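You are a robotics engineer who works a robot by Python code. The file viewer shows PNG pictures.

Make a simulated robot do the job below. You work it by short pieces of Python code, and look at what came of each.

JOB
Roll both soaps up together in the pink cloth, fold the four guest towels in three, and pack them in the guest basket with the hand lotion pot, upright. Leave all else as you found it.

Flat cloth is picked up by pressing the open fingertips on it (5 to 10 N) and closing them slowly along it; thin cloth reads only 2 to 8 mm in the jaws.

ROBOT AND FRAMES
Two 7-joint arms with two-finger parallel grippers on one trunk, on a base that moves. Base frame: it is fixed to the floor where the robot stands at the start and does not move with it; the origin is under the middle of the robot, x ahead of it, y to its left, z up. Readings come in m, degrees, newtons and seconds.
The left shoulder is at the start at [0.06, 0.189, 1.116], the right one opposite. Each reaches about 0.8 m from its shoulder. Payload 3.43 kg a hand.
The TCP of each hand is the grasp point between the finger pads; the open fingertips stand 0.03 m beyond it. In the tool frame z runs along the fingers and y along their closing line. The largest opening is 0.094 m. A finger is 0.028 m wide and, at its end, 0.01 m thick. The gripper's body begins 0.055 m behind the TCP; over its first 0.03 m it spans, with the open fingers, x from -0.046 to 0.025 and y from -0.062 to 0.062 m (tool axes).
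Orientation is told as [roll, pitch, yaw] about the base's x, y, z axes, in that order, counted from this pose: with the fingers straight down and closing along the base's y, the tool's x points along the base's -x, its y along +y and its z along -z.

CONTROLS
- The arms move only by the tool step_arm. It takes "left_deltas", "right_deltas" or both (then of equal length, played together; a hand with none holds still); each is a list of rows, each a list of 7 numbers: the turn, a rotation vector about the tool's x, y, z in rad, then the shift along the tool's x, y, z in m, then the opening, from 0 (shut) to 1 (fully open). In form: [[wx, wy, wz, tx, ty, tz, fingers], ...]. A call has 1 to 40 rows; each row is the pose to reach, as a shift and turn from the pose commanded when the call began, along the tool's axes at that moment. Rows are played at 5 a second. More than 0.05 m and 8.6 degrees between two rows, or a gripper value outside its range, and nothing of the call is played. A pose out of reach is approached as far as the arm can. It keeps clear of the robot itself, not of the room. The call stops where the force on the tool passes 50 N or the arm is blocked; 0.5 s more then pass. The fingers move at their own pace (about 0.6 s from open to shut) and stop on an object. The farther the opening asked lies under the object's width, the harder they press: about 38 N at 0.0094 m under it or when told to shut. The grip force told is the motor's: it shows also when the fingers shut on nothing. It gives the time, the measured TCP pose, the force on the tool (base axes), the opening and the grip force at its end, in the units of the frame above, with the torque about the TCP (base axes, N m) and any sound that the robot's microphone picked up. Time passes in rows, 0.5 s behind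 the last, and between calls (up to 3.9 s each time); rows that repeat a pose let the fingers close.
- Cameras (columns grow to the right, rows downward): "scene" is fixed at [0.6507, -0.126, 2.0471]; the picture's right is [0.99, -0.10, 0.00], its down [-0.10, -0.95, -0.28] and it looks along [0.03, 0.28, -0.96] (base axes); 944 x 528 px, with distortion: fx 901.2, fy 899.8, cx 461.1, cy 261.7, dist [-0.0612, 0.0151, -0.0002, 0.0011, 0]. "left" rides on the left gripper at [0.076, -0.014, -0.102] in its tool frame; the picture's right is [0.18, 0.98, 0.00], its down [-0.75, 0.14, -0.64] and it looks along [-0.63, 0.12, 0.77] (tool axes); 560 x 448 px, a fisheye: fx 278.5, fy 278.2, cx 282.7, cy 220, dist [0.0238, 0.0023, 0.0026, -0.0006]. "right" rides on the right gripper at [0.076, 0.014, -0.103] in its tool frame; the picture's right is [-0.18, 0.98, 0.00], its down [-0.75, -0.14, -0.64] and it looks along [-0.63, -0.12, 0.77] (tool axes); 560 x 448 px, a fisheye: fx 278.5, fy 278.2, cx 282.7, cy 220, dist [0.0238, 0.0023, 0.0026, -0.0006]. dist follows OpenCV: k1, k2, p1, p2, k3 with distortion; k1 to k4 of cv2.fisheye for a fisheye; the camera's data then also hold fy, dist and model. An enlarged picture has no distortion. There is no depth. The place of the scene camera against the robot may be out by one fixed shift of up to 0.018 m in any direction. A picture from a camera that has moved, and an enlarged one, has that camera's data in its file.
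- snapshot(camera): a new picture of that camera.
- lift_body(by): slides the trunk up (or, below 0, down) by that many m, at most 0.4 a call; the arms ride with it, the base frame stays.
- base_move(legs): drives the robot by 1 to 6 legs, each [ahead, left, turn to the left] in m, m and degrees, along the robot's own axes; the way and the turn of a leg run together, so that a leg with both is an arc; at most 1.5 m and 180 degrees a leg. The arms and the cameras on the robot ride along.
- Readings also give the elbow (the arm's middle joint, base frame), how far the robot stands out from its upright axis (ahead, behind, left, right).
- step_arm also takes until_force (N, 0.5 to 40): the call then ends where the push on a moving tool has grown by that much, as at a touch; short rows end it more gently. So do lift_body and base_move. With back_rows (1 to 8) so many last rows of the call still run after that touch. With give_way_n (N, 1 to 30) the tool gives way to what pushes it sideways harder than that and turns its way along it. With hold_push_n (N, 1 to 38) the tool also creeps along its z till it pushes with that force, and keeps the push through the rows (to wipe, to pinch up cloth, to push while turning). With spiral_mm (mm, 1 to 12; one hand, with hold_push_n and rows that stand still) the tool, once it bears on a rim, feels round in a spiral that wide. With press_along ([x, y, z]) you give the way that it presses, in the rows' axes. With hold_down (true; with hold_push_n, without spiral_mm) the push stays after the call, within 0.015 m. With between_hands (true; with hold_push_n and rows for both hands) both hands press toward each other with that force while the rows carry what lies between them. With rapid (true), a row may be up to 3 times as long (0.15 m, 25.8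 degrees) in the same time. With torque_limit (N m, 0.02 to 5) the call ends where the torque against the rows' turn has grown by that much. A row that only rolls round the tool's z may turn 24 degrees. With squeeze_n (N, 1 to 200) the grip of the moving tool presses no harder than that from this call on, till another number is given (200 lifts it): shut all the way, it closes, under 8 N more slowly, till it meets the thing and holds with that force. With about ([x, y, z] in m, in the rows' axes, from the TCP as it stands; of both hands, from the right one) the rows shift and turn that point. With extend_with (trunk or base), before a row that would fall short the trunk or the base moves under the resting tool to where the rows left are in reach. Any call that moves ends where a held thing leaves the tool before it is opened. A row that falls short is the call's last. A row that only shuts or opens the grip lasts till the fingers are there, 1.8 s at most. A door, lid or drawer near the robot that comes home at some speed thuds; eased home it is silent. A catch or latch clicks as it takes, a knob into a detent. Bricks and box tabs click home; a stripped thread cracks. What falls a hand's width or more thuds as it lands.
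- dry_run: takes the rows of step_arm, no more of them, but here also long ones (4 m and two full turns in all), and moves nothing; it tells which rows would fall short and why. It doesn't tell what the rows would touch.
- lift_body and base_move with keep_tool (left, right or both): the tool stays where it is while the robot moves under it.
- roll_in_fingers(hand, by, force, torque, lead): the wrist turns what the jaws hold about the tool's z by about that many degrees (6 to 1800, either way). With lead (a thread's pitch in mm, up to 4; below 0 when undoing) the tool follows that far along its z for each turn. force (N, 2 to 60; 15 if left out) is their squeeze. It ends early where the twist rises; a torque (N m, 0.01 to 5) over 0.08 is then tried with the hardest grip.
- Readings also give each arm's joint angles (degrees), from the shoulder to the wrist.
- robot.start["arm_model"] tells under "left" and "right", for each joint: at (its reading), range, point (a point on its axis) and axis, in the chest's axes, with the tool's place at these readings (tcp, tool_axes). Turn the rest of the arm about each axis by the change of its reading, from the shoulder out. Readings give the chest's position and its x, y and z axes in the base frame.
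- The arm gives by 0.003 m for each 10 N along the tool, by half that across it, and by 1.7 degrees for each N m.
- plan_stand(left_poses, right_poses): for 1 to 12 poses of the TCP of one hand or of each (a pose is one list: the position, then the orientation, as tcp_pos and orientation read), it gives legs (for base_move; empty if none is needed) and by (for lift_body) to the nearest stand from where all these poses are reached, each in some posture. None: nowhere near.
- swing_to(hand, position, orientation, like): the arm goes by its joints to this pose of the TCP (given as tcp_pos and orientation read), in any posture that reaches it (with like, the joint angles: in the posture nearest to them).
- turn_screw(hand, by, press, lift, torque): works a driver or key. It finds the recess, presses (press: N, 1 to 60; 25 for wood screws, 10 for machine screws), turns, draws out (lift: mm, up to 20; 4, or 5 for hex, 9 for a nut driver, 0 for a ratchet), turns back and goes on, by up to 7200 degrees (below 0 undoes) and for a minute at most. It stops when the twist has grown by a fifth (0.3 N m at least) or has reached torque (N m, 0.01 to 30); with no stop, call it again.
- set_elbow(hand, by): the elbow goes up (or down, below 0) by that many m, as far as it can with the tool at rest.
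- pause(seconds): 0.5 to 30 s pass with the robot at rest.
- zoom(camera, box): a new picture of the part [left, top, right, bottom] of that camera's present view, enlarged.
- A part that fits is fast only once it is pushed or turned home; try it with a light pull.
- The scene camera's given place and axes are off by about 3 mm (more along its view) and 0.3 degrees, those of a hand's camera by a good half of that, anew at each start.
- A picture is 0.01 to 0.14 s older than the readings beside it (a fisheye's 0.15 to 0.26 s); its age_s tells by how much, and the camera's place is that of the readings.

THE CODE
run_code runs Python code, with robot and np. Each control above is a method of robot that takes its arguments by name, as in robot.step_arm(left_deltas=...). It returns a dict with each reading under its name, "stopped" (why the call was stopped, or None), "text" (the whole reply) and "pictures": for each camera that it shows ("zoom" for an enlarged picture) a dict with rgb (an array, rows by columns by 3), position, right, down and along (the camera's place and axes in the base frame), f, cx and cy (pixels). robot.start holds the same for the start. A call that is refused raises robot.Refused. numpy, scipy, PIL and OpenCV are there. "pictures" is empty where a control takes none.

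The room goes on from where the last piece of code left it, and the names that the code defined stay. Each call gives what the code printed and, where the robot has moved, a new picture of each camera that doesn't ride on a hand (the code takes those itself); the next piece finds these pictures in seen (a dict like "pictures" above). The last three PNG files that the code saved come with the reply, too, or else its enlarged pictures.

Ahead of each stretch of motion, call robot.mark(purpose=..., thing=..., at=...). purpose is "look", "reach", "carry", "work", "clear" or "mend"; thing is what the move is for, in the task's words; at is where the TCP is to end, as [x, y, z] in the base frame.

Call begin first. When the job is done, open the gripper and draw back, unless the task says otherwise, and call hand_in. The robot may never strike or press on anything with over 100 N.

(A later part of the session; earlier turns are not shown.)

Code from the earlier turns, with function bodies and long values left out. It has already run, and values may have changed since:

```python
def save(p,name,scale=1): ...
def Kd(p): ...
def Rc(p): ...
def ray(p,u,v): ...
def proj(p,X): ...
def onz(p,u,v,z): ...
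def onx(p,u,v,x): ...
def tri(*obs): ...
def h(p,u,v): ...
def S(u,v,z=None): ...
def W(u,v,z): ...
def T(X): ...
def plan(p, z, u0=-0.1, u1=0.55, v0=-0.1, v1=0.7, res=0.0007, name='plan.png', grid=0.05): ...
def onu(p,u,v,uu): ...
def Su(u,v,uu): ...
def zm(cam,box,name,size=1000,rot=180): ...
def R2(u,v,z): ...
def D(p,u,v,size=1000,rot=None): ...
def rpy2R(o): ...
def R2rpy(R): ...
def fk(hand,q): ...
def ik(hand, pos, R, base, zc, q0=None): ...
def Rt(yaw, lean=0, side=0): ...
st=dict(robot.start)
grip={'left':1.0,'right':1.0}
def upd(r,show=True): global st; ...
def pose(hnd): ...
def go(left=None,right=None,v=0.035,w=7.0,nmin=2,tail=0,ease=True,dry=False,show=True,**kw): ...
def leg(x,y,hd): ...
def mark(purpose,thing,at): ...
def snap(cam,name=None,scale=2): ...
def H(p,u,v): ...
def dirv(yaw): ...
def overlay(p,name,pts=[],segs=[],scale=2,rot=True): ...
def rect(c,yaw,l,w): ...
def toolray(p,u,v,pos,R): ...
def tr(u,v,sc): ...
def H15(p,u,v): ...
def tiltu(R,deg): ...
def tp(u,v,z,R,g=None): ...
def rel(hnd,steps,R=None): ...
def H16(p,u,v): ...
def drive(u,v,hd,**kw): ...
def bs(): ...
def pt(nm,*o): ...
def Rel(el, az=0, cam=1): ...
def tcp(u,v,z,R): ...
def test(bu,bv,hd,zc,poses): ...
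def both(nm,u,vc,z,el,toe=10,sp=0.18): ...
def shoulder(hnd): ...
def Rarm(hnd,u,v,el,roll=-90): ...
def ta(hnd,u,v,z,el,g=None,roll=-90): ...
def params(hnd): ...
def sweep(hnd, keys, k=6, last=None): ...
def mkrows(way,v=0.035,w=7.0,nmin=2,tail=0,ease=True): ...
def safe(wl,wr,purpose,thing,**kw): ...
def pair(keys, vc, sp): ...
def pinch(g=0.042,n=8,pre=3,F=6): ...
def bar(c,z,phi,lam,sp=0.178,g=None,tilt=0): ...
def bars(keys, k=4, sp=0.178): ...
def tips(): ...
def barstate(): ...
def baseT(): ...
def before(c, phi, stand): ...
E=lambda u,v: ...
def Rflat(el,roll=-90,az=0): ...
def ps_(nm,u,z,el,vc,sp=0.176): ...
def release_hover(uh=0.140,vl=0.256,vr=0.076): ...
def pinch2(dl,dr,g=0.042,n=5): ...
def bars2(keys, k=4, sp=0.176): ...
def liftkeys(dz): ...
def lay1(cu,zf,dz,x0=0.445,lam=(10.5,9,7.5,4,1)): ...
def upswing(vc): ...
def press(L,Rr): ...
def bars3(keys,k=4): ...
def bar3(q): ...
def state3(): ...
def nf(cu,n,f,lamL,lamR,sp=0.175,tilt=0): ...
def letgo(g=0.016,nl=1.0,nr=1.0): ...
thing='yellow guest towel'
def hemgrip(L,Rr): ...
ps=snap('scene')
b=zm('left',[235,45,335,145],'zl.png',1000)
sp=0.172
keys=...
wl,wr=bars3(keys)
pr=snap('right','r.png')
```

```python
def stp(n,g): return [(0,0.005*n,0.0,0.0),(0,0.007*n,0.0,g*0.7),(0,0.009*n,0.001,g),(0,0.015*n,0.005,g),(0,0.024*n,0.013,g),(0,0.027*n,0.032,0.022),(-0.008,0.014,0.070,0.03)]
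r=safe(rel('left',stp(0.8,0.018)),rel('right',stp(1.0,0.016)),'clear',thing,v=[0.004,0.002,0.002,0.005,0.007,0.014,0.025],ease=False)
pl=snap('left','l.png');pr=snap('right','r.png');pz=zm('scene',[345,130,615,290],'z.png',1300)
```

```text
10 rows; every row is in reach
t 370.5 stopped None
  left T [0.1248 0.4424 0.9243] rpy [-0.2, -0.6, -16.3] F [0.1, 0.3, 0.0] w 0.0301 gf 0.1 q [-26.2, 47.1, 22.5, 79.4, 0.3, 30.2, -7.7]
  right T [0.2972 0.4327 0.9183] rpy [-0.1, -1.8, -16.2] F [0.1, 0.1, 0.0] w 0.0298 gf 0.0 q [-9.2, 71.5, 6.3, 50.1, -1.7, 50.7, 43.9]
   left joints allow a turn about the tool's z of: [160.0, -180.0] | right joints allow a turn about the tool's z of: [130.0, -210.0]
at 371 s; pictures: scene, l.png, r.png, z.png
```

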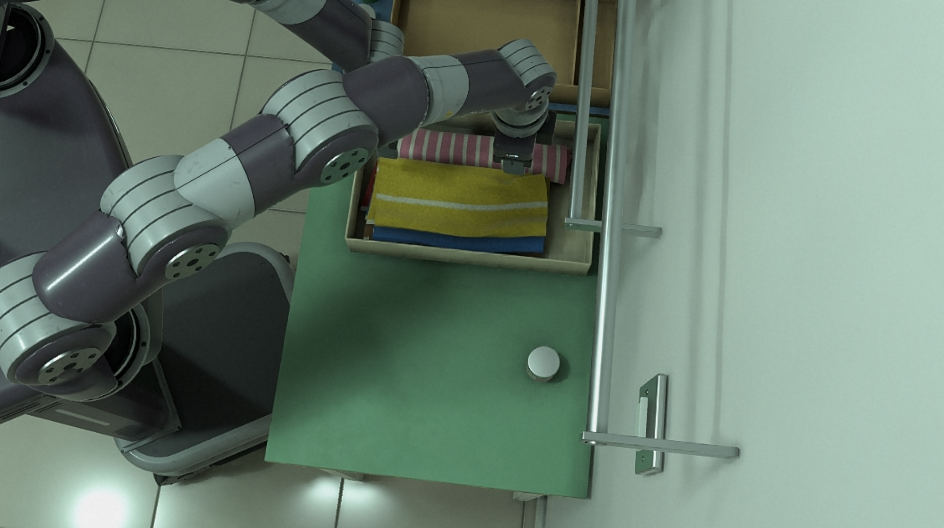

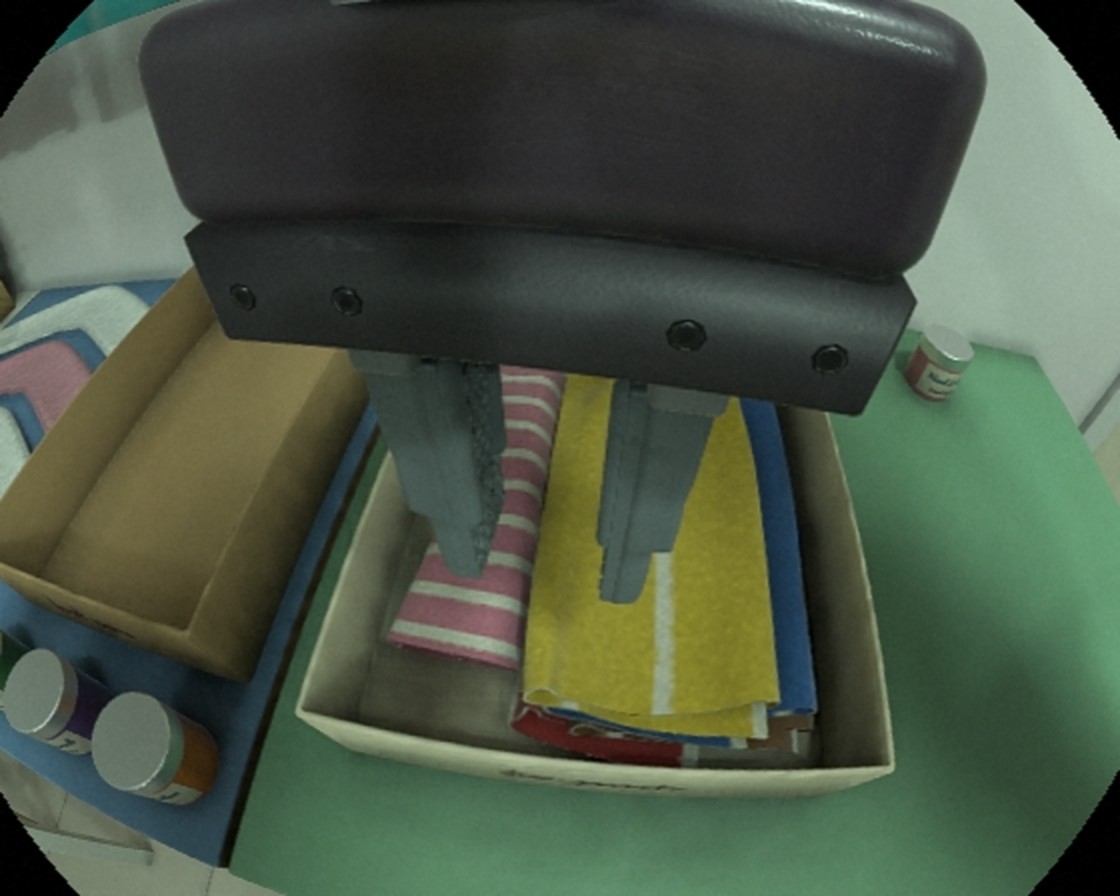

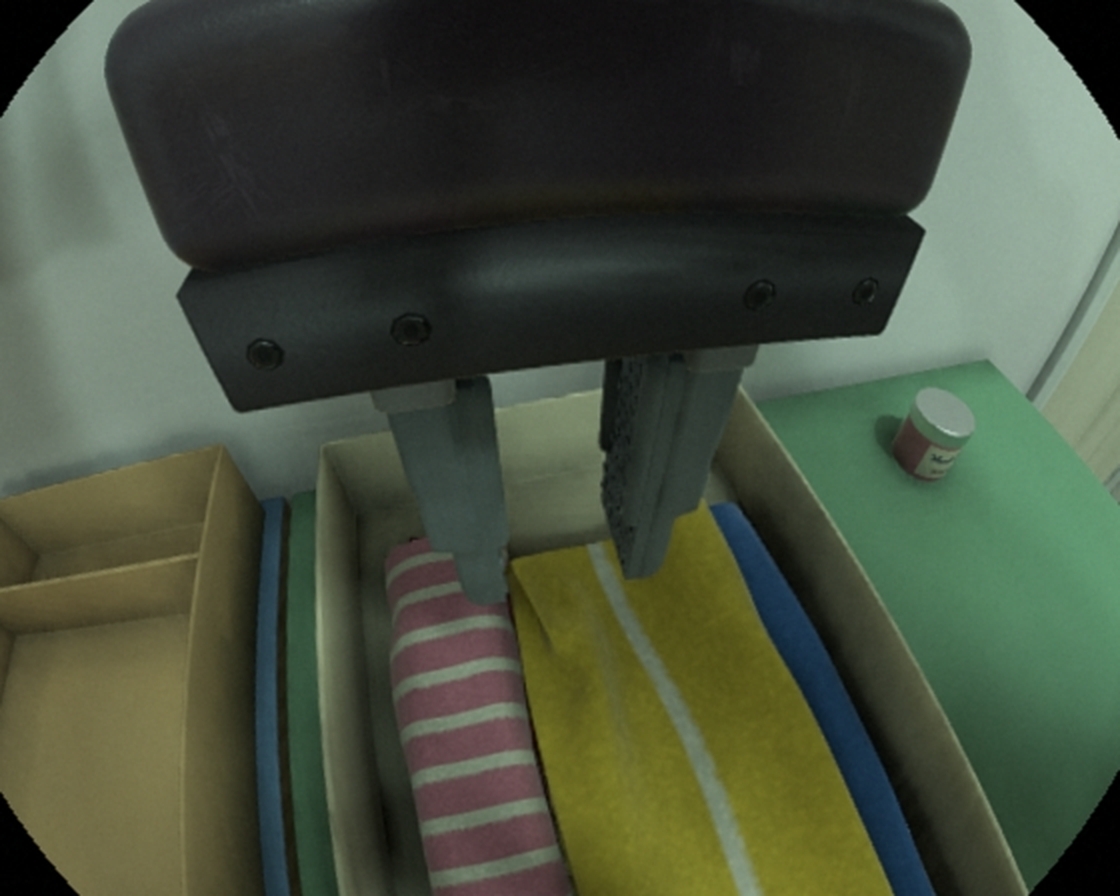

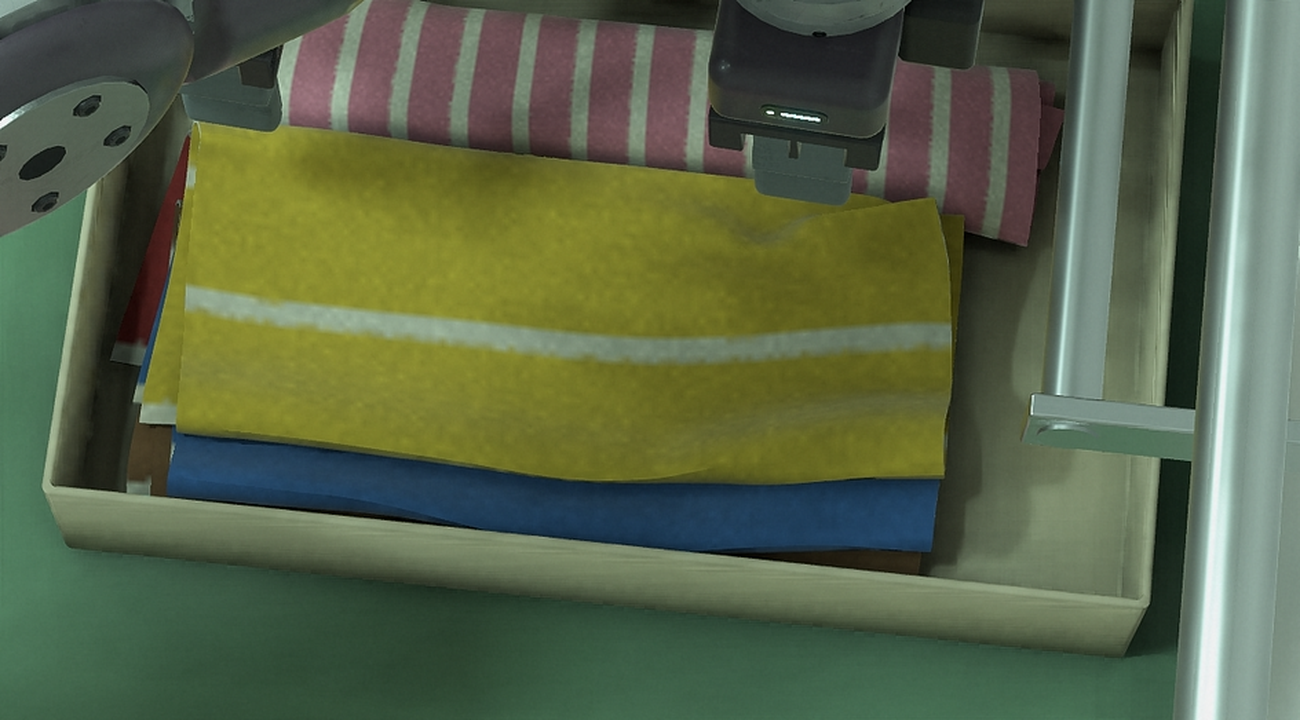

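```python
ps=snap('scene');zp=zm('scene',[515,335,575,395],'zp.png',600);plan(pz,0.80,0.30,0.46,0.29,0.53,res=0.0003,name='plan.png',grid=0.02)
print('pot lid scene',T(onz(ps,543.5,360.5,0.826)),'right',T(onz(*H(pr,942,410),0.823)),'left',T(onz(*H(pl,945,341),0.826)))
print('far wall inner top',T(onz(*D(pz,1160,400,1300),0.833)),T(onz(*D(pz,1145,598,1300),0.833)),'floor edge',T(onz(*D(pz,1133,400,1300),0.784)),'yellow far',T(onz(*D(pz,963,216,1300),0.81)),T(onz(*D(pz,945,470,1300),0.815)),'blue',T(onz(*D(pz,933,550,1300),0.808)))
RQ=Rt(0,25)
P=[('pick','right',T(tp(0.372,0.17,0.79,RQ)[0]),RQ),('over','right',T(tp(0.39,0.375,0.865,RQ)[0]),RQ),('place','right',T(tp(0.39,0.375,0.795,RQ)[0]),RQ)]
test(*baseT(),st['chest position'][2],P)
```

```text
pot lid scene [0.3695 0.1759 0.826 ] right [0.3651 0.1717 0.823 ] left [0.3591 0.1847 0.826 ]
far wall inner top [0.421  0.3867 0.833 ] [0.4214 0.3207 0.833 ] floor edge [0.4177 0.4034 0.784 ] yellow far [0.3545 0.4511 0.81  ] [0.3564 0.3613 0.815 ] blue [0.3555 0.3364 0.808 ]
  pick         right err 0.0 margin 48 [ 18.  66.  22.  74.  38.  -8. -27.]
  over         right err 0.0 margin 30 [ -4.  71.  10.  56. -34.  25.  63.]
  place        right err 0.0 margin 31 [ -4.  85.   8.  46. -35.  24.  64.]
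at 371 s; pictures: zp.png, plan.png
```

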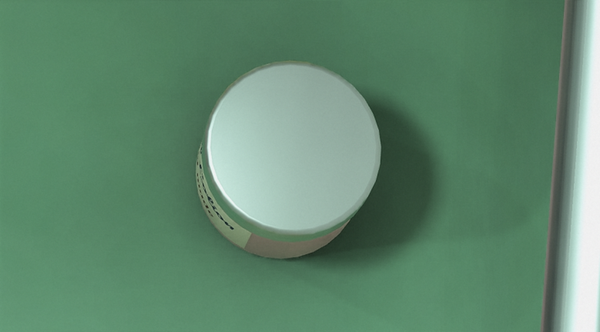

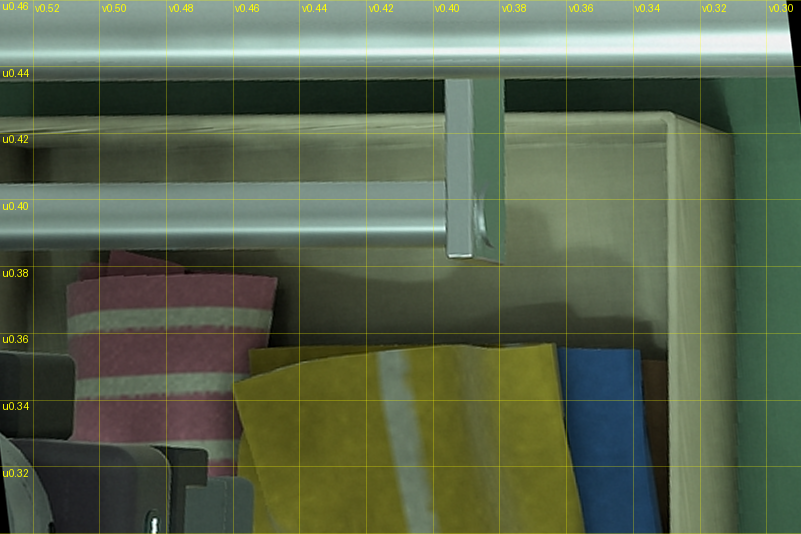

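```python
for lean in (14,18):
  P=[]
  for yw in (0,-15,-30):
    R_=Rt(yw,lean);P+=[('pick %d %d'%(lean,yw),'right',T(tp(0.368,0.171,0.79,R_)[0]),R_)]
  R_=Rt(0,lean)
  P+=[('over','right',T(tp(0.384,0.375,0.862,R_)[0]),R_),('place','right',T(tp(0.384,0.375,0.795,R_)[0]),R_)]
  test(*baseT(),st['chest position'][2],P)
p,R=pose('right')
q=st['right_joint angles'];pp,Rr_,ex=fk('right',np.array(q));print(type(ex),np.round(ex,3) if not isinstance(ex,dict) else ex,np.round(pp,3))
```

```text
pick 14 0    right err 0.0 margin 41 [ 19.  70.  15.  69. -13.  12.  23.]
  pick 14 -15  right err 0.0 margin 39 [ 17.  71.  14.  68. -25.  16.  51.]
  pick 14 -30  right err 0.0 margin 34 [ 16.  73.  13.  66. -28.  21.  70.]
  over         right err 0.0 margin 15 [ -2.  79.   3.  47. -12.  40.  40.]
  place        right err 0.0 margin 14 [ -2.  94.  -2.  35. -11.  41.  40.]
  pick 18 0    right err 0.0 margin 46 [ 19.  67.  20.  70. -35.   6.  46.]
  pick 18 -15  right err 0.0 margin 43 [ 16.  67.  23.  65. -44.  12.  71.]
  pick 18 -30  right err 0.0 margin 36 [ 14.  70.  18.  65. -43.  19.  86.]
  over         right err 0.0 margin 22 [ -3.  75.   6.  52. -18.  33.  47.]
  place        right err 0.0 margin 22 [ -3.  89.   3.  41. -18.  33.  47.]
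<class 'numpy.ndarray'> [[ 0.058 -0.189 -0.1  ]
 [ 0.058 -0.189  0.   ]
 [ 0.207 -0.165  0.051]
 [ 0.367 -0.139  0.051]
 [ 0.456 -0.125  0.025]
 [ 0.599 -0.102 -0.087]
 [ 0.601 -0.103 -0.157]] [ 0.605 -0.106 -0.292]
at 371 s; pictures: none, as the robot has not moved
```

```python
thing='hand lotion pot';YP=-22;LN=19;RK=Rt(YP,LN);aK=RK[:,2]
def grasp_tip(u,v): return W(u,v,0.803)+aK*(0.013/np.cos(np.radians(LN)))
g0=T(grasp_tip(0.366,0.171)-aK*0.058)
wr=[tp(0.315,0.33,0.895,Rt(-10,10),0.05),tp(0.338,0.22,0.878,Rt(-19,17),0.068),tp(*g0,RK,0.07)]
RLs=pose('left')[1]
wl=[tp(0.09,0.452,0.92,RLs),tp(0.04,0.465,0.95,RLs),tp(0.02,0.47,0.96,RLs)]
r=go(wl,wr,v=0.028,dry=True)
if 'every row' in r['text']:
    mark('reach',thing,wr[-1][0]);r=go(wl,wr,v=0.028)
    pr=snap('right','r.png');a=zm('right',[200,90,350,220],'zr.png',1000);print(tips())
```

```text
12 rows; every row is in reach
t 373.9 stopped None
  left T [0.0199 0.4702 0.9899] rpy [-0.1, -0.6, -16.3] F [-0.2, 0.3, 0.2] w 0.0301 gf 0.0 q [-20.3, 22.7, 29.4, 104.8, 0.7, 22.5, -14.0]
  right T [0.3434 0.1799 0.8737] rpy [-0.1, -18.8, -34.3] F [-1.0, -0.2, -0.1] w 0.0707 gf 0.2 q [14.1, 49.6, 35.6, 68.5, -46.1, 15.9, 81.1]
   left joints allow a turn about the tool's z of: [150.0, -180.0] | right joints allow a turn about the tool's z of: [110.0, -270.0]
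[array([0.0202, 0.4702, 0.9599]), array([0.3524, 0.1763, 0.8453])]
at 374 s; pictures: scene, r.png, zr.png
```

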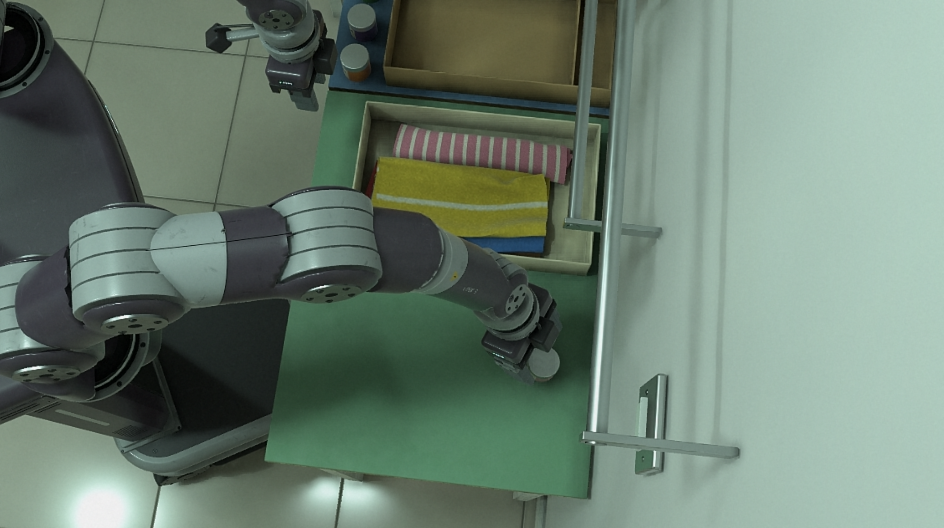

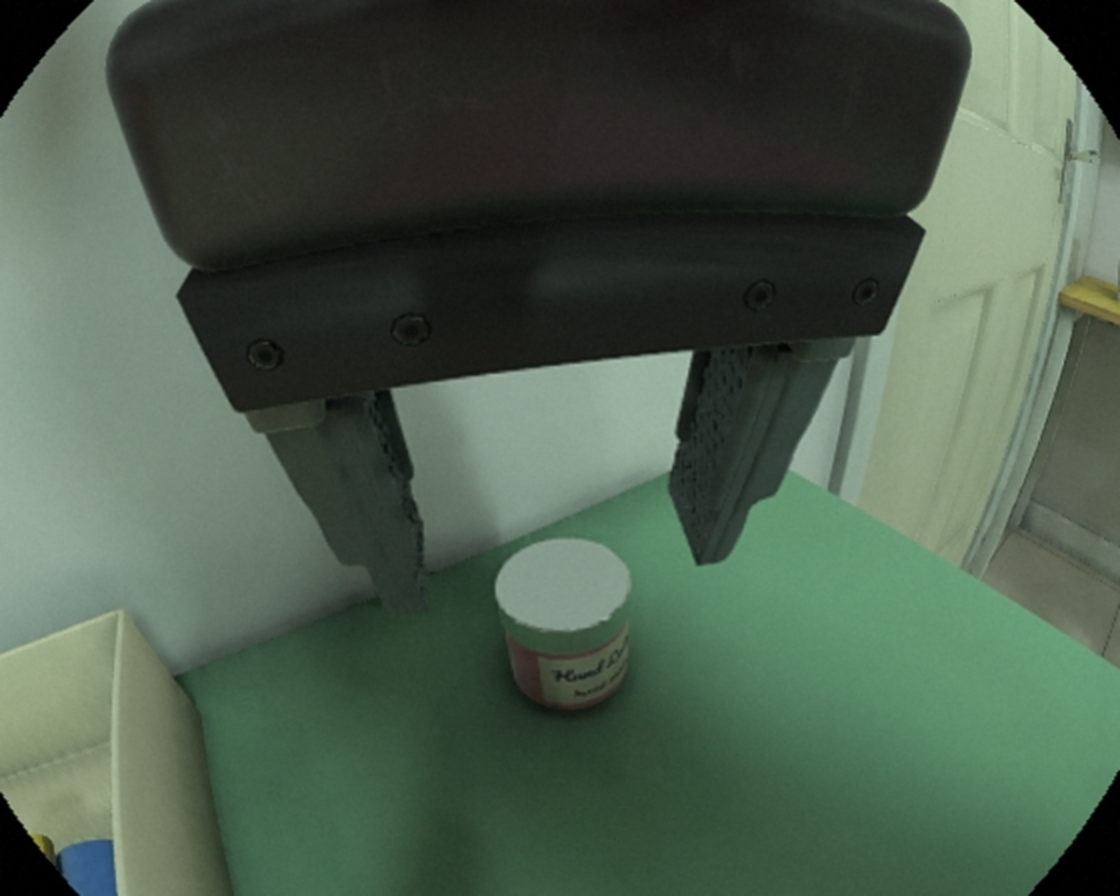

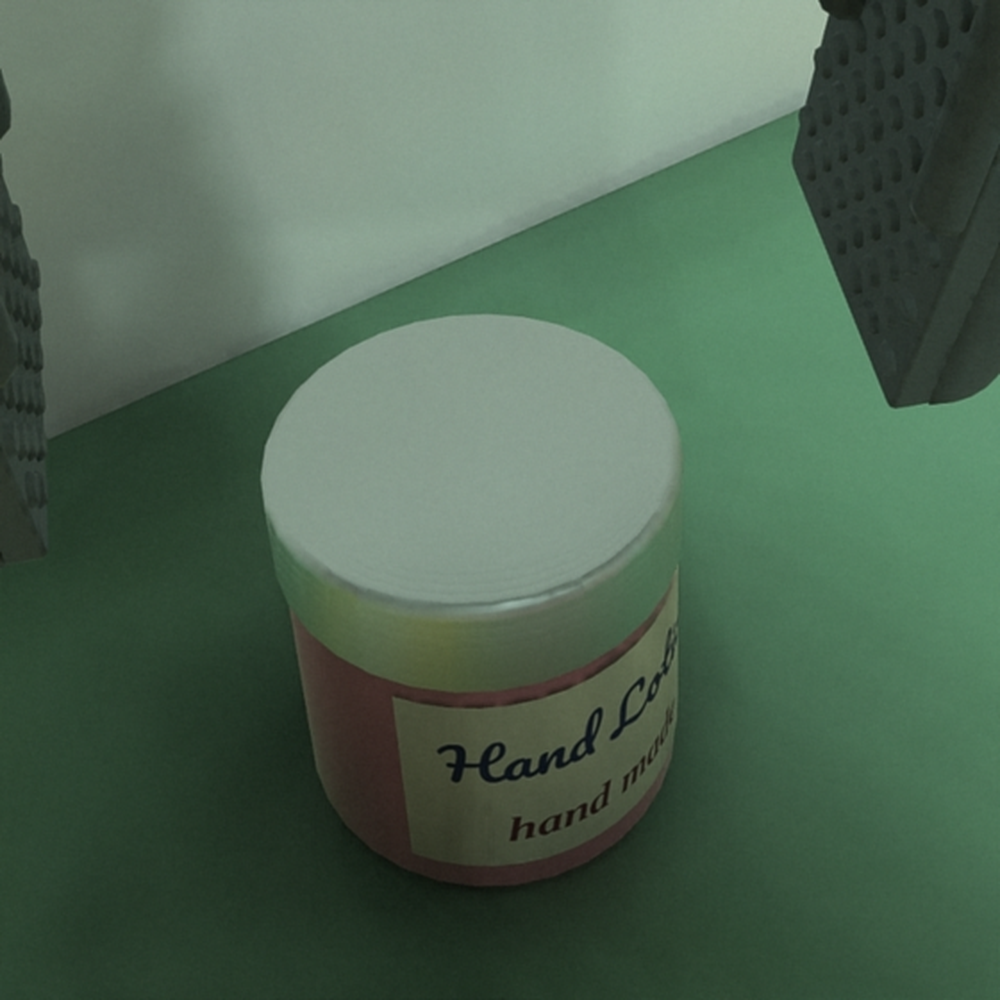

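```python
pts=[(261,480),(300,385),(380,332),(480,314),(580,336),(655,392),(683,465),(650,535),(580,582),(480,607),(380,592),(295,540)]
for z in (0.819,0.822,0.825):
    Q=np.array([T(onz(*D(a,*q,1000),z))[:2] for q in pts]);A=np.c_[2*Q,np.ones(len(Q))];c=np.linalg.lstsq(A,(Q**2).sum(1),rcond=None)[0];print(z,c[:2],2*np.sqrt(c[2]+c[0]**2+c[1]**2))
for z in (0.7765,0.779):
    Q=np.array([T(onz(*D(a,*q,1000),z))[:2] for q in [(325,785),(380,852),(440,880),(500,885),(580,862),(640,815),(668,765)]]);A=np.c_[2*Q,np.ones(len(Q))];c=np.linalg.lstsq(A,(Q**2).sum(1),rcond=None)[0];print('base',z,c[:2],2*np.sqrt(c[2]+c[0]**2+c[1]**2))
```

```text
0.819 [0.3649 0.1673] 0.043237383910344485
0.822 [0.3622 0.1688] 0.042222421846726005
0.825 [0.3595 0.1703] 0.041207459783098414
base 0.7765 [0.3636 0.1677] 0.04217578775569601
base 0.779 [0.3619 0.1686] 0.04155664818208159
at 374 s; pictures: none, as the robot has not moved
```

```python
PC=np.array([0.3632,0.168,0.807]);tipK=W(*PC)+aK*(0.017/np.cos(np.radians(LN)));tK=T(tipK);print(tK)
wr=[tp(*T(tipK-aK*0.035),RK,0.064),tp(*tK,RK,0.058)]
r=safe(None,wr,'reach',thing,v=0.016)
r=robot.step_arm(right_deltas=[[0,0,0,0,0,0,0.0]],squeeze_n=15);grip['right']=0;upd(r)
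pr=snap('right','r.png')
```

```text
[0.3686 0.1658 0.79  ]
6 rows; every row is in reach
t 375.6 stopped None
  left T [0.02   0.471  0.9904] rpy [-0.1, -0.6, -16.3] F [-0.1, -0.1, 0.3] w 0.0301 gf 0.1 q [-20.2, 22.4, 30.1, 104.3, 0.7, 22.6, -14.1]
  right T [0.3593 0.1699 0.8188] rpy [0.1, -19.1, -34.7] F [-1.0, -0.3, 0.3] w 0.0577 gf 0.1 q [15.8, 62.7, 30.9, 60.9, -49.4, 14.6, 83.2]
   right joints allow a turn about the tool's z of: [110.0, -270.0]
t 377.0 stopped None
  left T [0.02   0.471  0.9904] rpy [-0.1, -0.6, -16.3] F [-0.2, 0.0, 0.4] w 0.0301 gf 0.1 q [-20.2, 22.4, 30.1, 104.3, 0.7, 22.6, -14.1]
  right T [0.3594 0.1696 0.8186] rpy [0.2, -19.0, -34.7] F [-0.8, -0.1, 0.0] w 0.0428 gf 14.3 q [15.9, 62.9, 30.4, 61.2, -48.9, 14.6, 82.6]
   right joints allow a turn about the tool's z of: [110.0, -270.0]
at 377 s; pictures: scene, r.png
```

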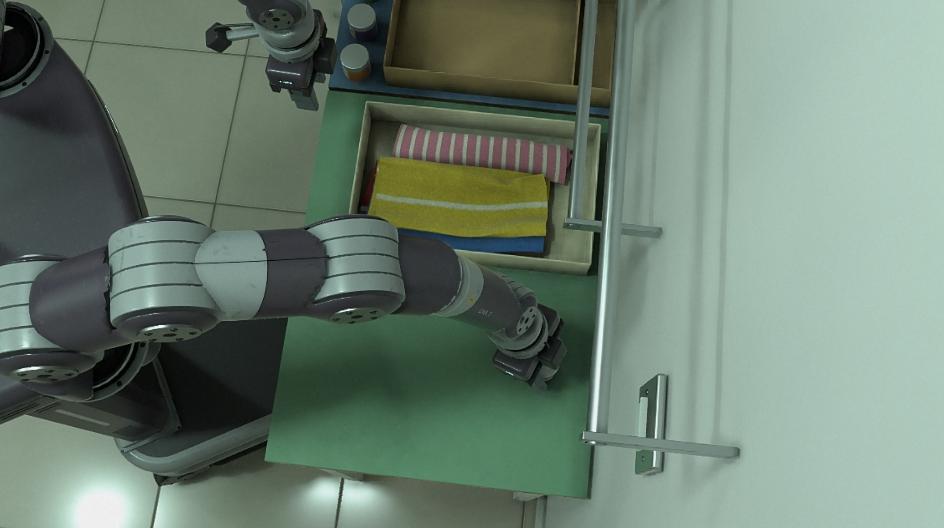

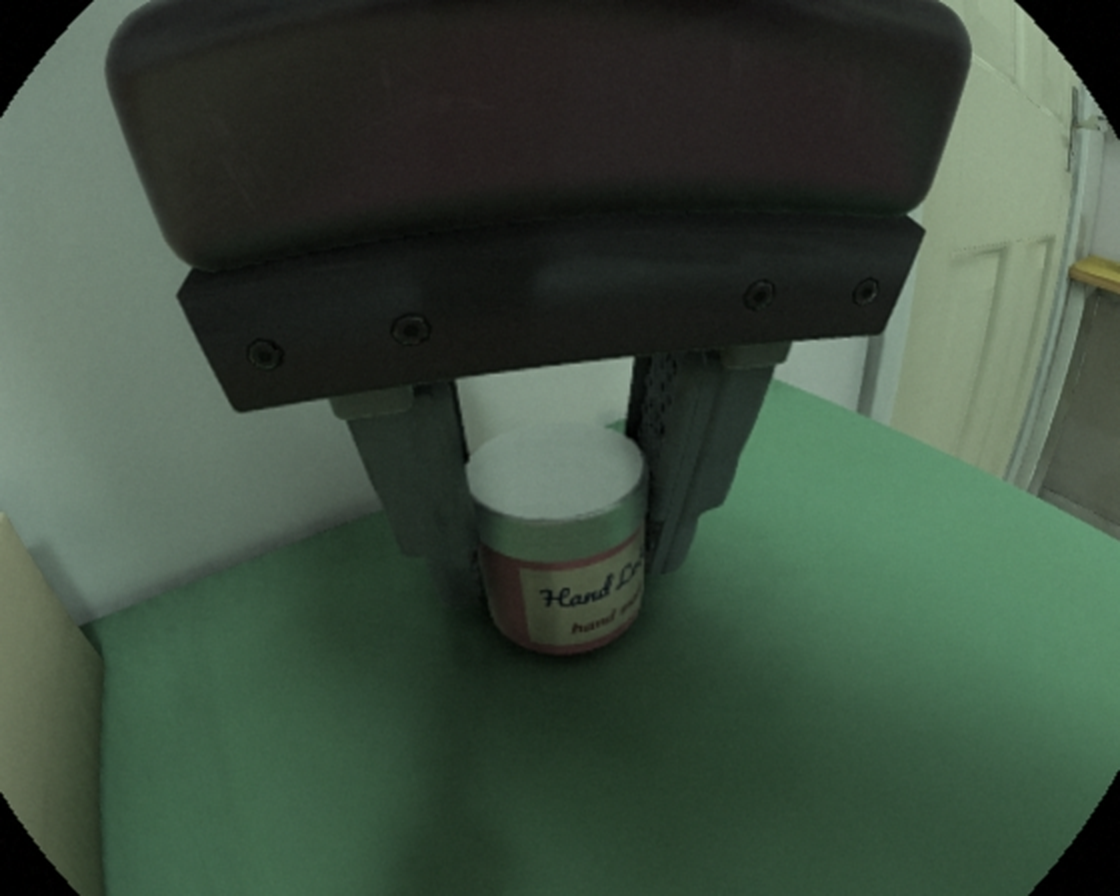

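```python
RQ=Rt(0,LN)
wr=[tp(0.368,0.172,0.822,Rt(-21,LN)),tp(0.369,0.215,0.853,Rt(-17,LN)),tp(0.376,0.28,0.862,Rt(-10,LN)),tp(0.383,0.345,0.860,Rt(-3,LN)),tp(0.385,0.374,0.850,RQ)]
r=safe(None,wr,'carry',thing,v=0.022)
pr=snap('right','r.png');pz=zm('scene',[480,150,630,290],'z.png',1000);print(tips())
```

```text
13 rows; every row is in reach
t 380.6 stopped None
  left T [0.0197 0.4714 0.9904] rpy [-0.2, -0.6, -16.3] F [-0.3, 0.2, 0.1] w 0.0301 gf 0.0 q [-20.2, 22.3, 30.1, 104.3, 0.7, 22.6, -14.1]
  right T [0.3761 0.3739 0.8781] rpy [-0.2, -19.1, -12.6] F [-1.0, -0.5, -0.7] w 0.0428 gf 13.8 q [-3.0, 74.2, 9.3, 51.9, -21.2, 30.1, 50.1]
   right joints allow a turn about the tool's z of: [120.0, -220.0]
[array([0.02  , 0.4713, 0.9604]), array([0.3859, 0.3738, 0.8498])]
at 381 s; pictures: scene, r.png, z.png
```

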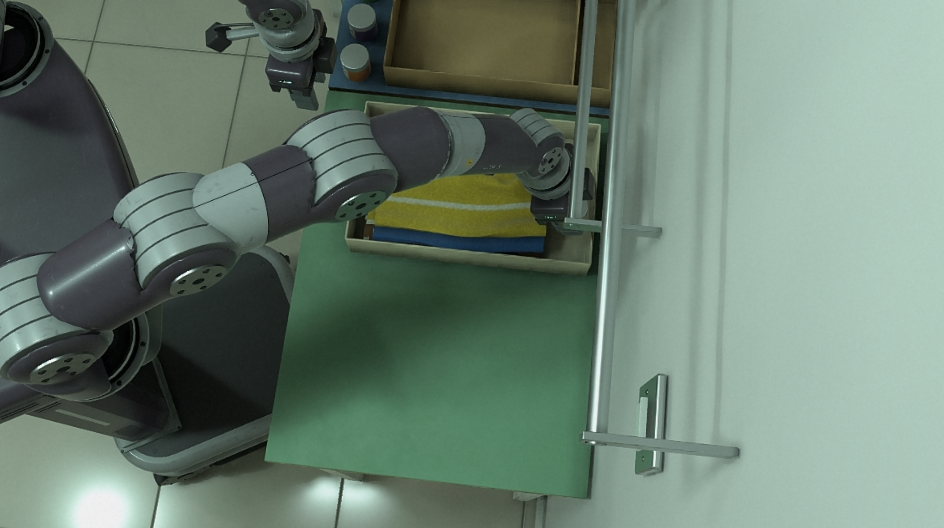

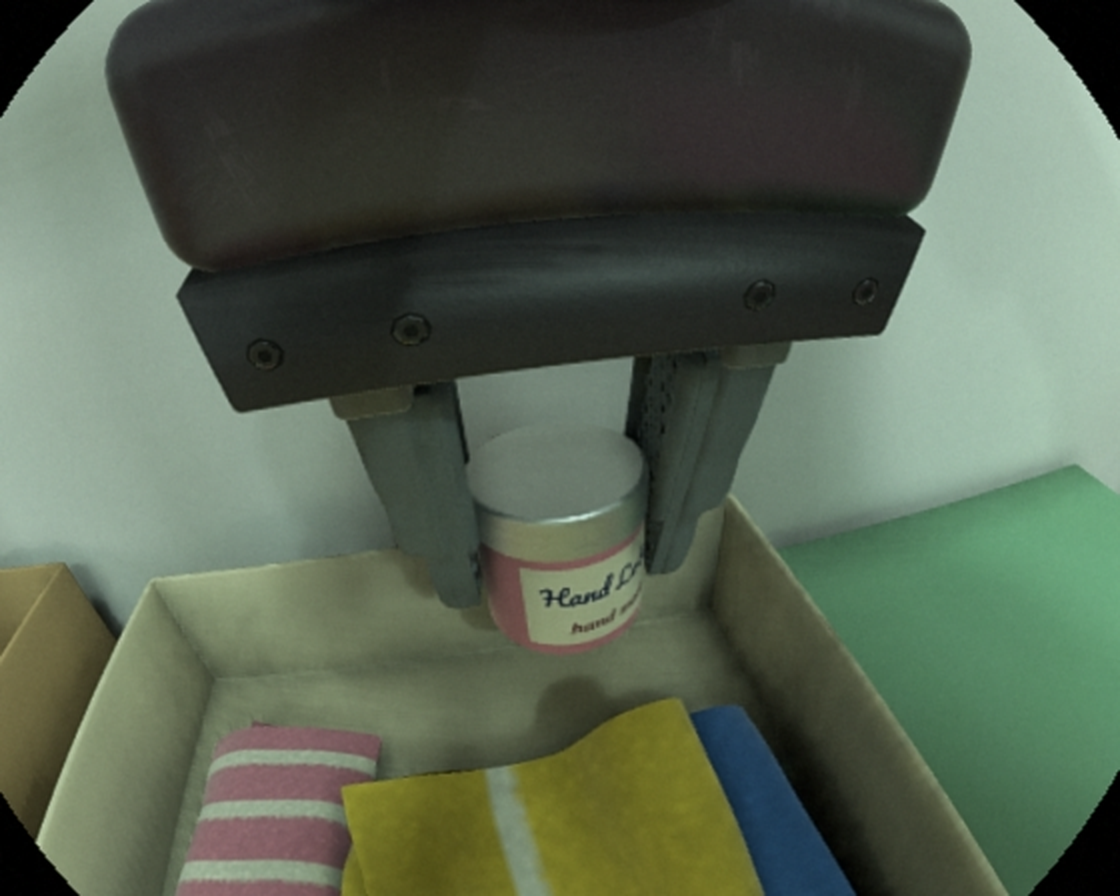

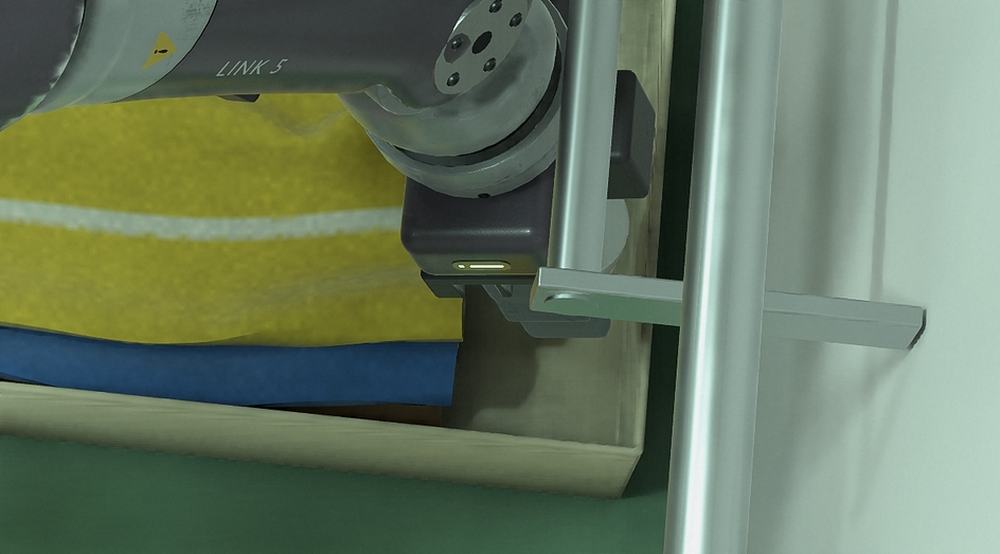

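```python
print('lid far edge, scene',T(onz(*D(pz,629,238,1000),0.884)),'finger',T(onz(*D(pz,570,338,1000),0.855)))
print('right frame: floor/wall',T(onz(*H(pr,480,653),0.781)),T(onz(*H(pr,690,613),0.781)),'rim',T(onz(*H(pr,300,563),0.830)),T(onz(*H(pr,728,497),0.830)))
for z in (0.807,0.815,0.823): print(z,[T(onz(*H(pr,*q),z))[:2].round(4).tolist() for q in [(343,788),(500,768),(580,742),(675,700),(740,706)]])
print('yellow corner',T(tri(H(pr,677,700),D(pz,462,341,1000))[0]))
```

```text
lid far edge, scene [0.4063 0.3797 0.884 ] finger [0.3917 0.3507 0.855 ]
right frame: floor/wall [0.4107 0.4022 0.781 ] [0.4114 0.3169 0.781 ] rim [0.4198 0.4594 0.83  ] [0.4208 0.3028 0.83  ]
0.807 [[0.3448, 0.4433], [0.3461, 0.3983], [0.3501, 0.3751], [0.3572, 0.3446], [0.3493, 0.3266]]
0.815 [[0.3407, 0.4403], [0.3419, 0.3978], [0.3457, 0.3758], [0.3524, 0.3471], [0.3449, 0.33]]
0.823 [[0.3365, 0.4372], [0.3377, 0.3972], [0.3412, 0.3766], [0.3476, 0.3495], [0.3405, 0.3335]]
yellow corner [0.3519 0.352  0.8234]
at 381 s; pictures: none, as the robot has not moved
```

```python
wr=[tp(0.386,0.374,0.803,RQ)]
r=safe(None,wr,'carry',thing,v=0.014)
if r['stopped'] is None and abs(st['right_ft_force'][2]+0.7)<2:
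    wr=[tp(0.386,0.374,0.790,RQ)]
    mark('carry',thing,wr[-1][0]);r=go(None,wr,v=0.0025,ease=False,until_force=2.5)
pr=snap('right','r.png');print(tips())
```

```text
5 rows; every row is in reach
t 382.0 stopped None
  left T [0.0198 0.4715 0.9904] rpy [-0.2, -0.6, -16.3] F [-0.1, 0.2, 0.3] w 0.0301 gf 0.0 q [-20.2, 22.3, 30.1, 104.4, 0.7, 22.6, -14.1]
  right T [0.3759 0.3748 0.8311] rpy [-0.2, -19.1, -12.6] F [-0.7, -0.4, -0.7] w 0.0428 gf 14.0 q [-3.1, 83.2, 7.8, 44.8, -21.5, 29.8, 50.5]
   right joints allow a turn about the tool's z of: [120.0, -220.0]
t 383.9 stopped stopped in row 6 (right hand): the force on the tool changed by as much as was asked; the commanded pose now lies on the row's line, as far along as the tool got
  left T [0.0197 0.4714 0.9904] rpy [-0.2, -0.6, -16.3] F [-0.2, 0.1, 0.4] w 0.0301 gf 0.1 q [-20.2, 22.3, 30.1, 104.3, 0.7, 22.6, -14.1]
  right T [0.3768 0.3744 0.8217] rpy [0.3, -19.0, -12.8] F [-1.0, -0.5, 0.5] w 0.0428 gf 13.9 q [-2.9, 85.5, 7.0, 42.9, -20.4, 29.8, 49.5]
   right joints allow a turn about the tool's z of: [120.0, -220.0] | stopped in row 6 (right hand): the force on the tool changed by as much as was asked; the commanded pose now lies on the row's line, as far along as the tool got
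[array([0.02  , 0.4713, 0.9604]), array([0.3866, 0.3745, 0.7933])]
at 384 s; pictures: scene, r.png
```

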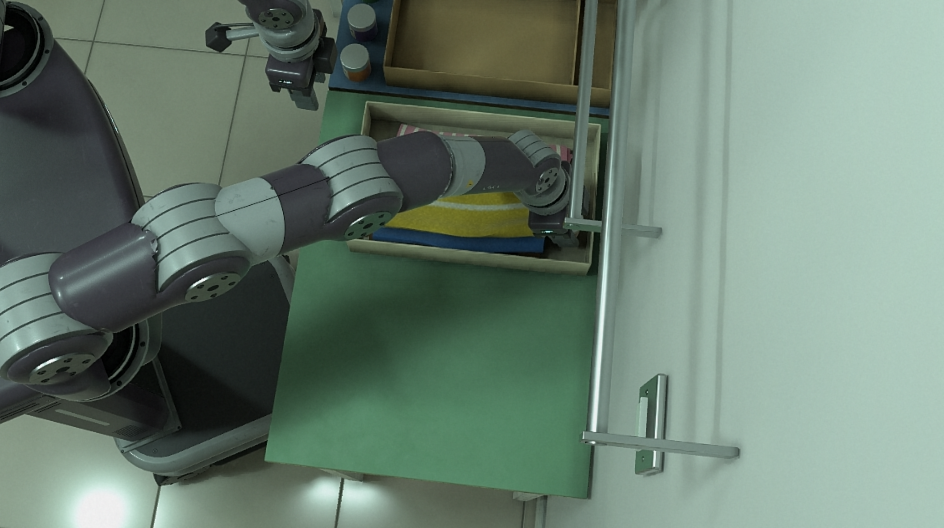

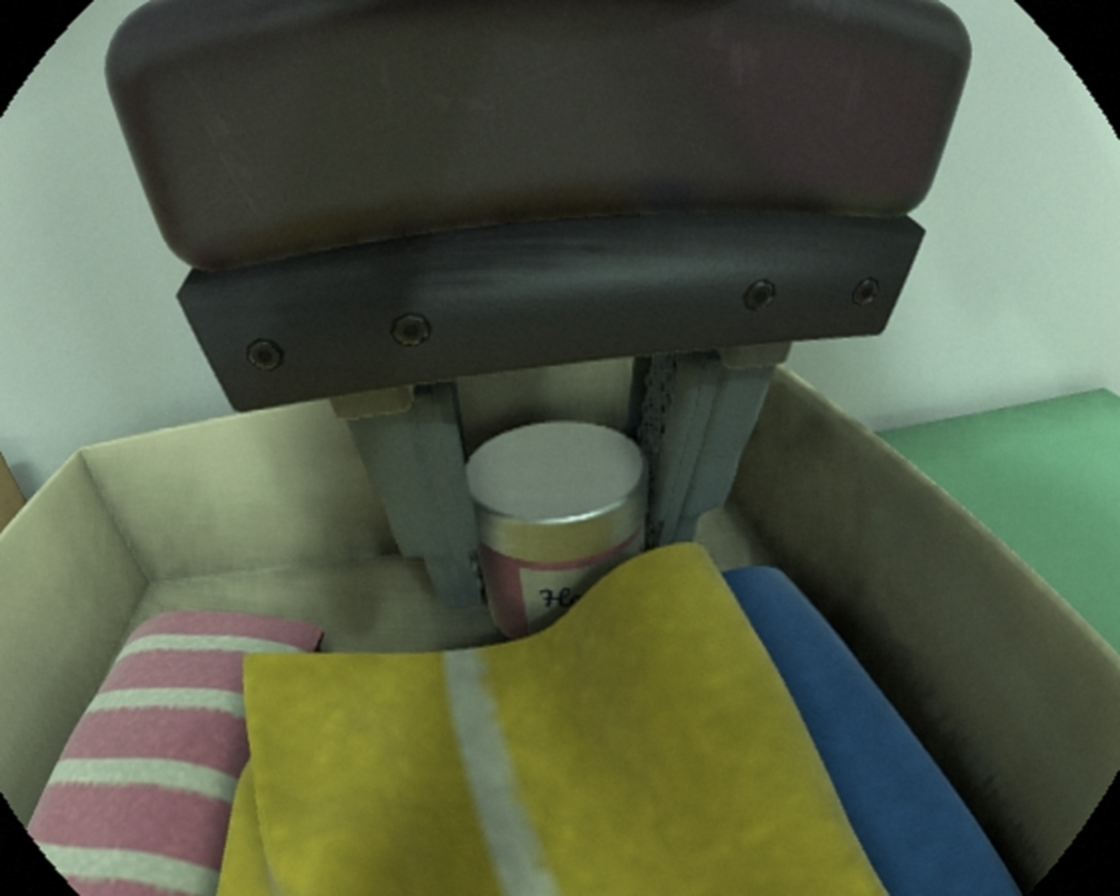

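```python
mark('clear',thing,tp(0.33,0.375,0.885,RQ)[0])
r=robot.step_arm(right_deltas=[[0,0,0,0,0,0,0.057/0.094]]);grip['right']=0.057/0.094;upd(r,False)
wr=[tp(0.386,0.3745,0.82,RQ),tp(0.38,0.3745,0.85,RQ),tp(0.355,0.375,0.875,RQ),tp(0.32,0.375,0.89,Rt(0,16))]
r=safe(None,wr,'clear',thing,v=0.018)
pr=snap('right','r.png');pl=snap('left','l.png');print(tips())
```

```text
9 rows; every row is in reach
t 386.4 stopped None
  left T [0.0196 0.4716 0.9903] rpy [-0.2, -0.6, -16.3] F [-0.2, 0.0, 0.2] w 0.0301 gf 0.1 q [-20.2, 22.4, 30.1, 104.3, 0.7, 22.6, -14.1]
  right T [0.3119 0.3749 0.9196] rpy [0.1, -16.0, -12.7] F [-0.6, -0.3, -0.2] w 0.057 gf 0.0 q [-6.5, 56.4, 17.7, 68.9, -22.2, 25.5, 55.7]
   right joints allow a turn about the tool's z of: [120.0, -230.0]
[array([0.0199, 0.4715, 0.9603]), array([0.3202, 0.375 , 0.8908])]
at 386 s; pictures: scene, r.png, l.png
```

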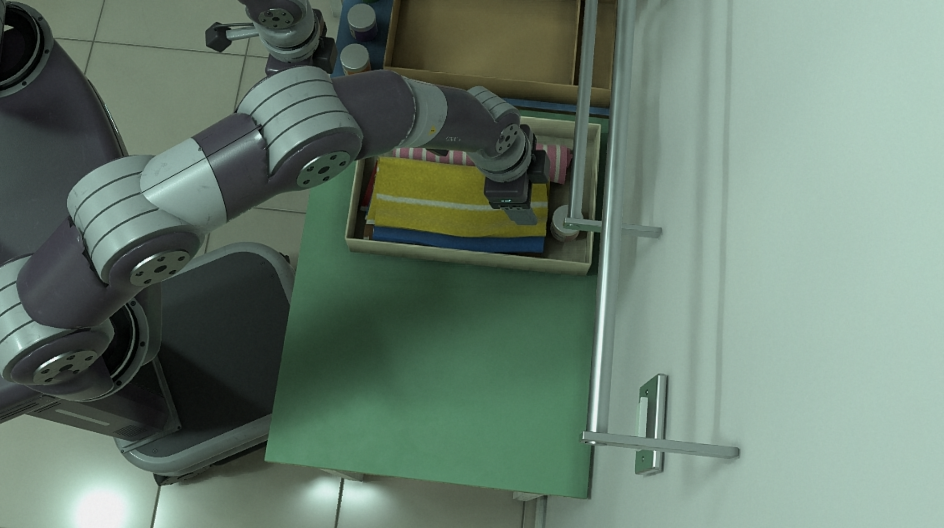

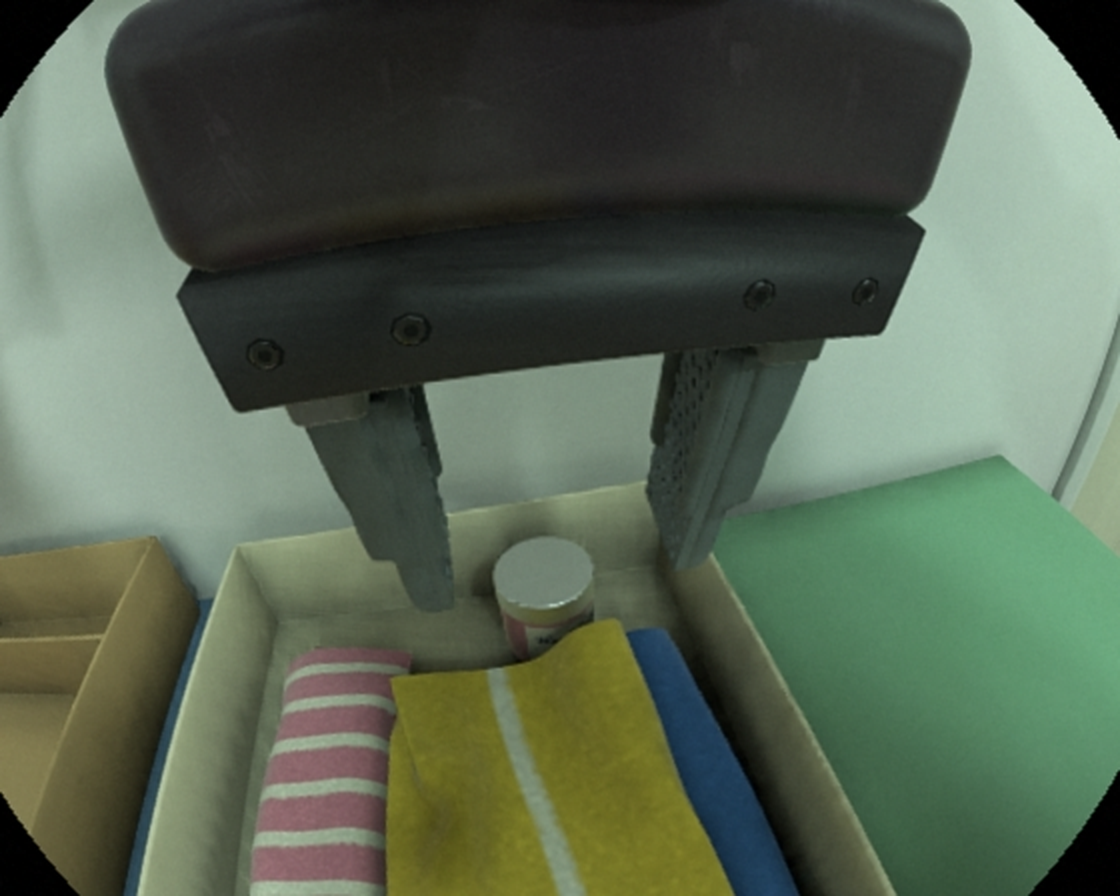

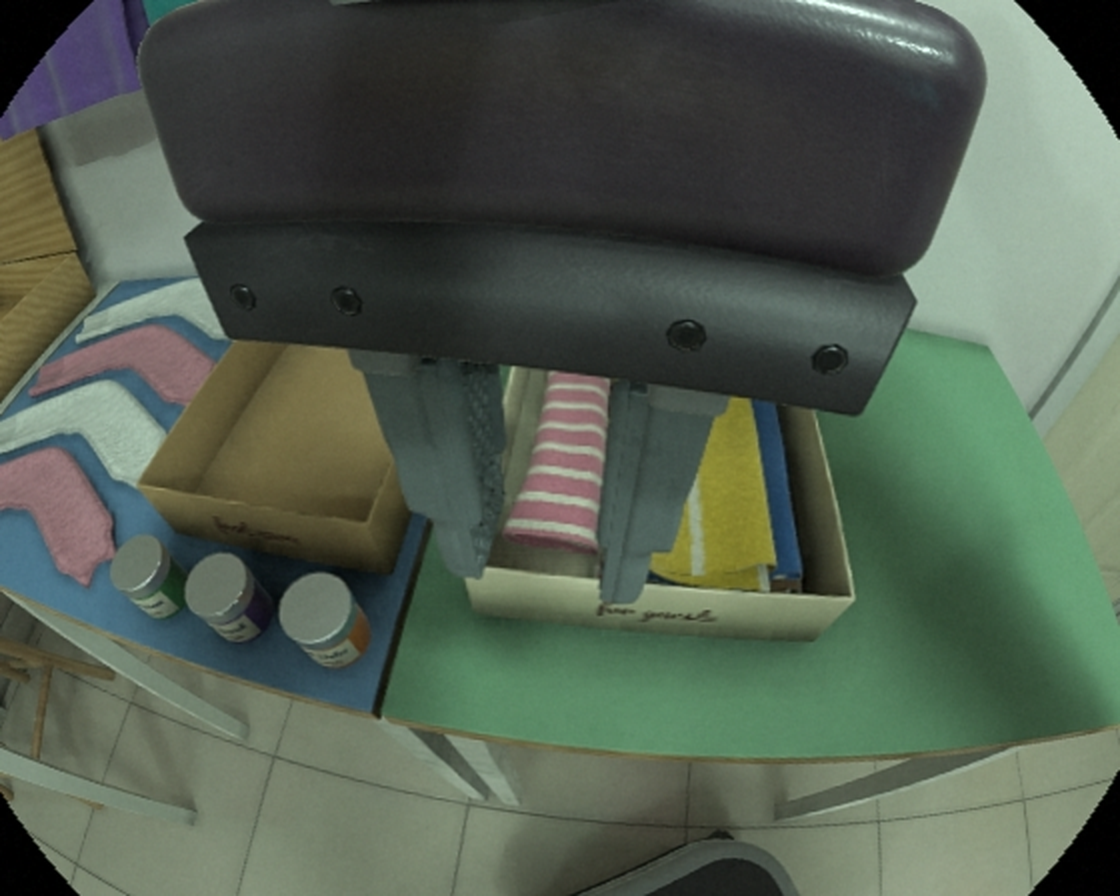

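```python
pz=zm('scene',[340,110,620,290],'z.png',1400);a=zm('right',[220,60,400,200],'zr.png',1100);b=zm('left',[150,130,330,230],'zl.png',1100)
```

```text
at 386 s; pictures: z.png, zr.png, zl.png
```

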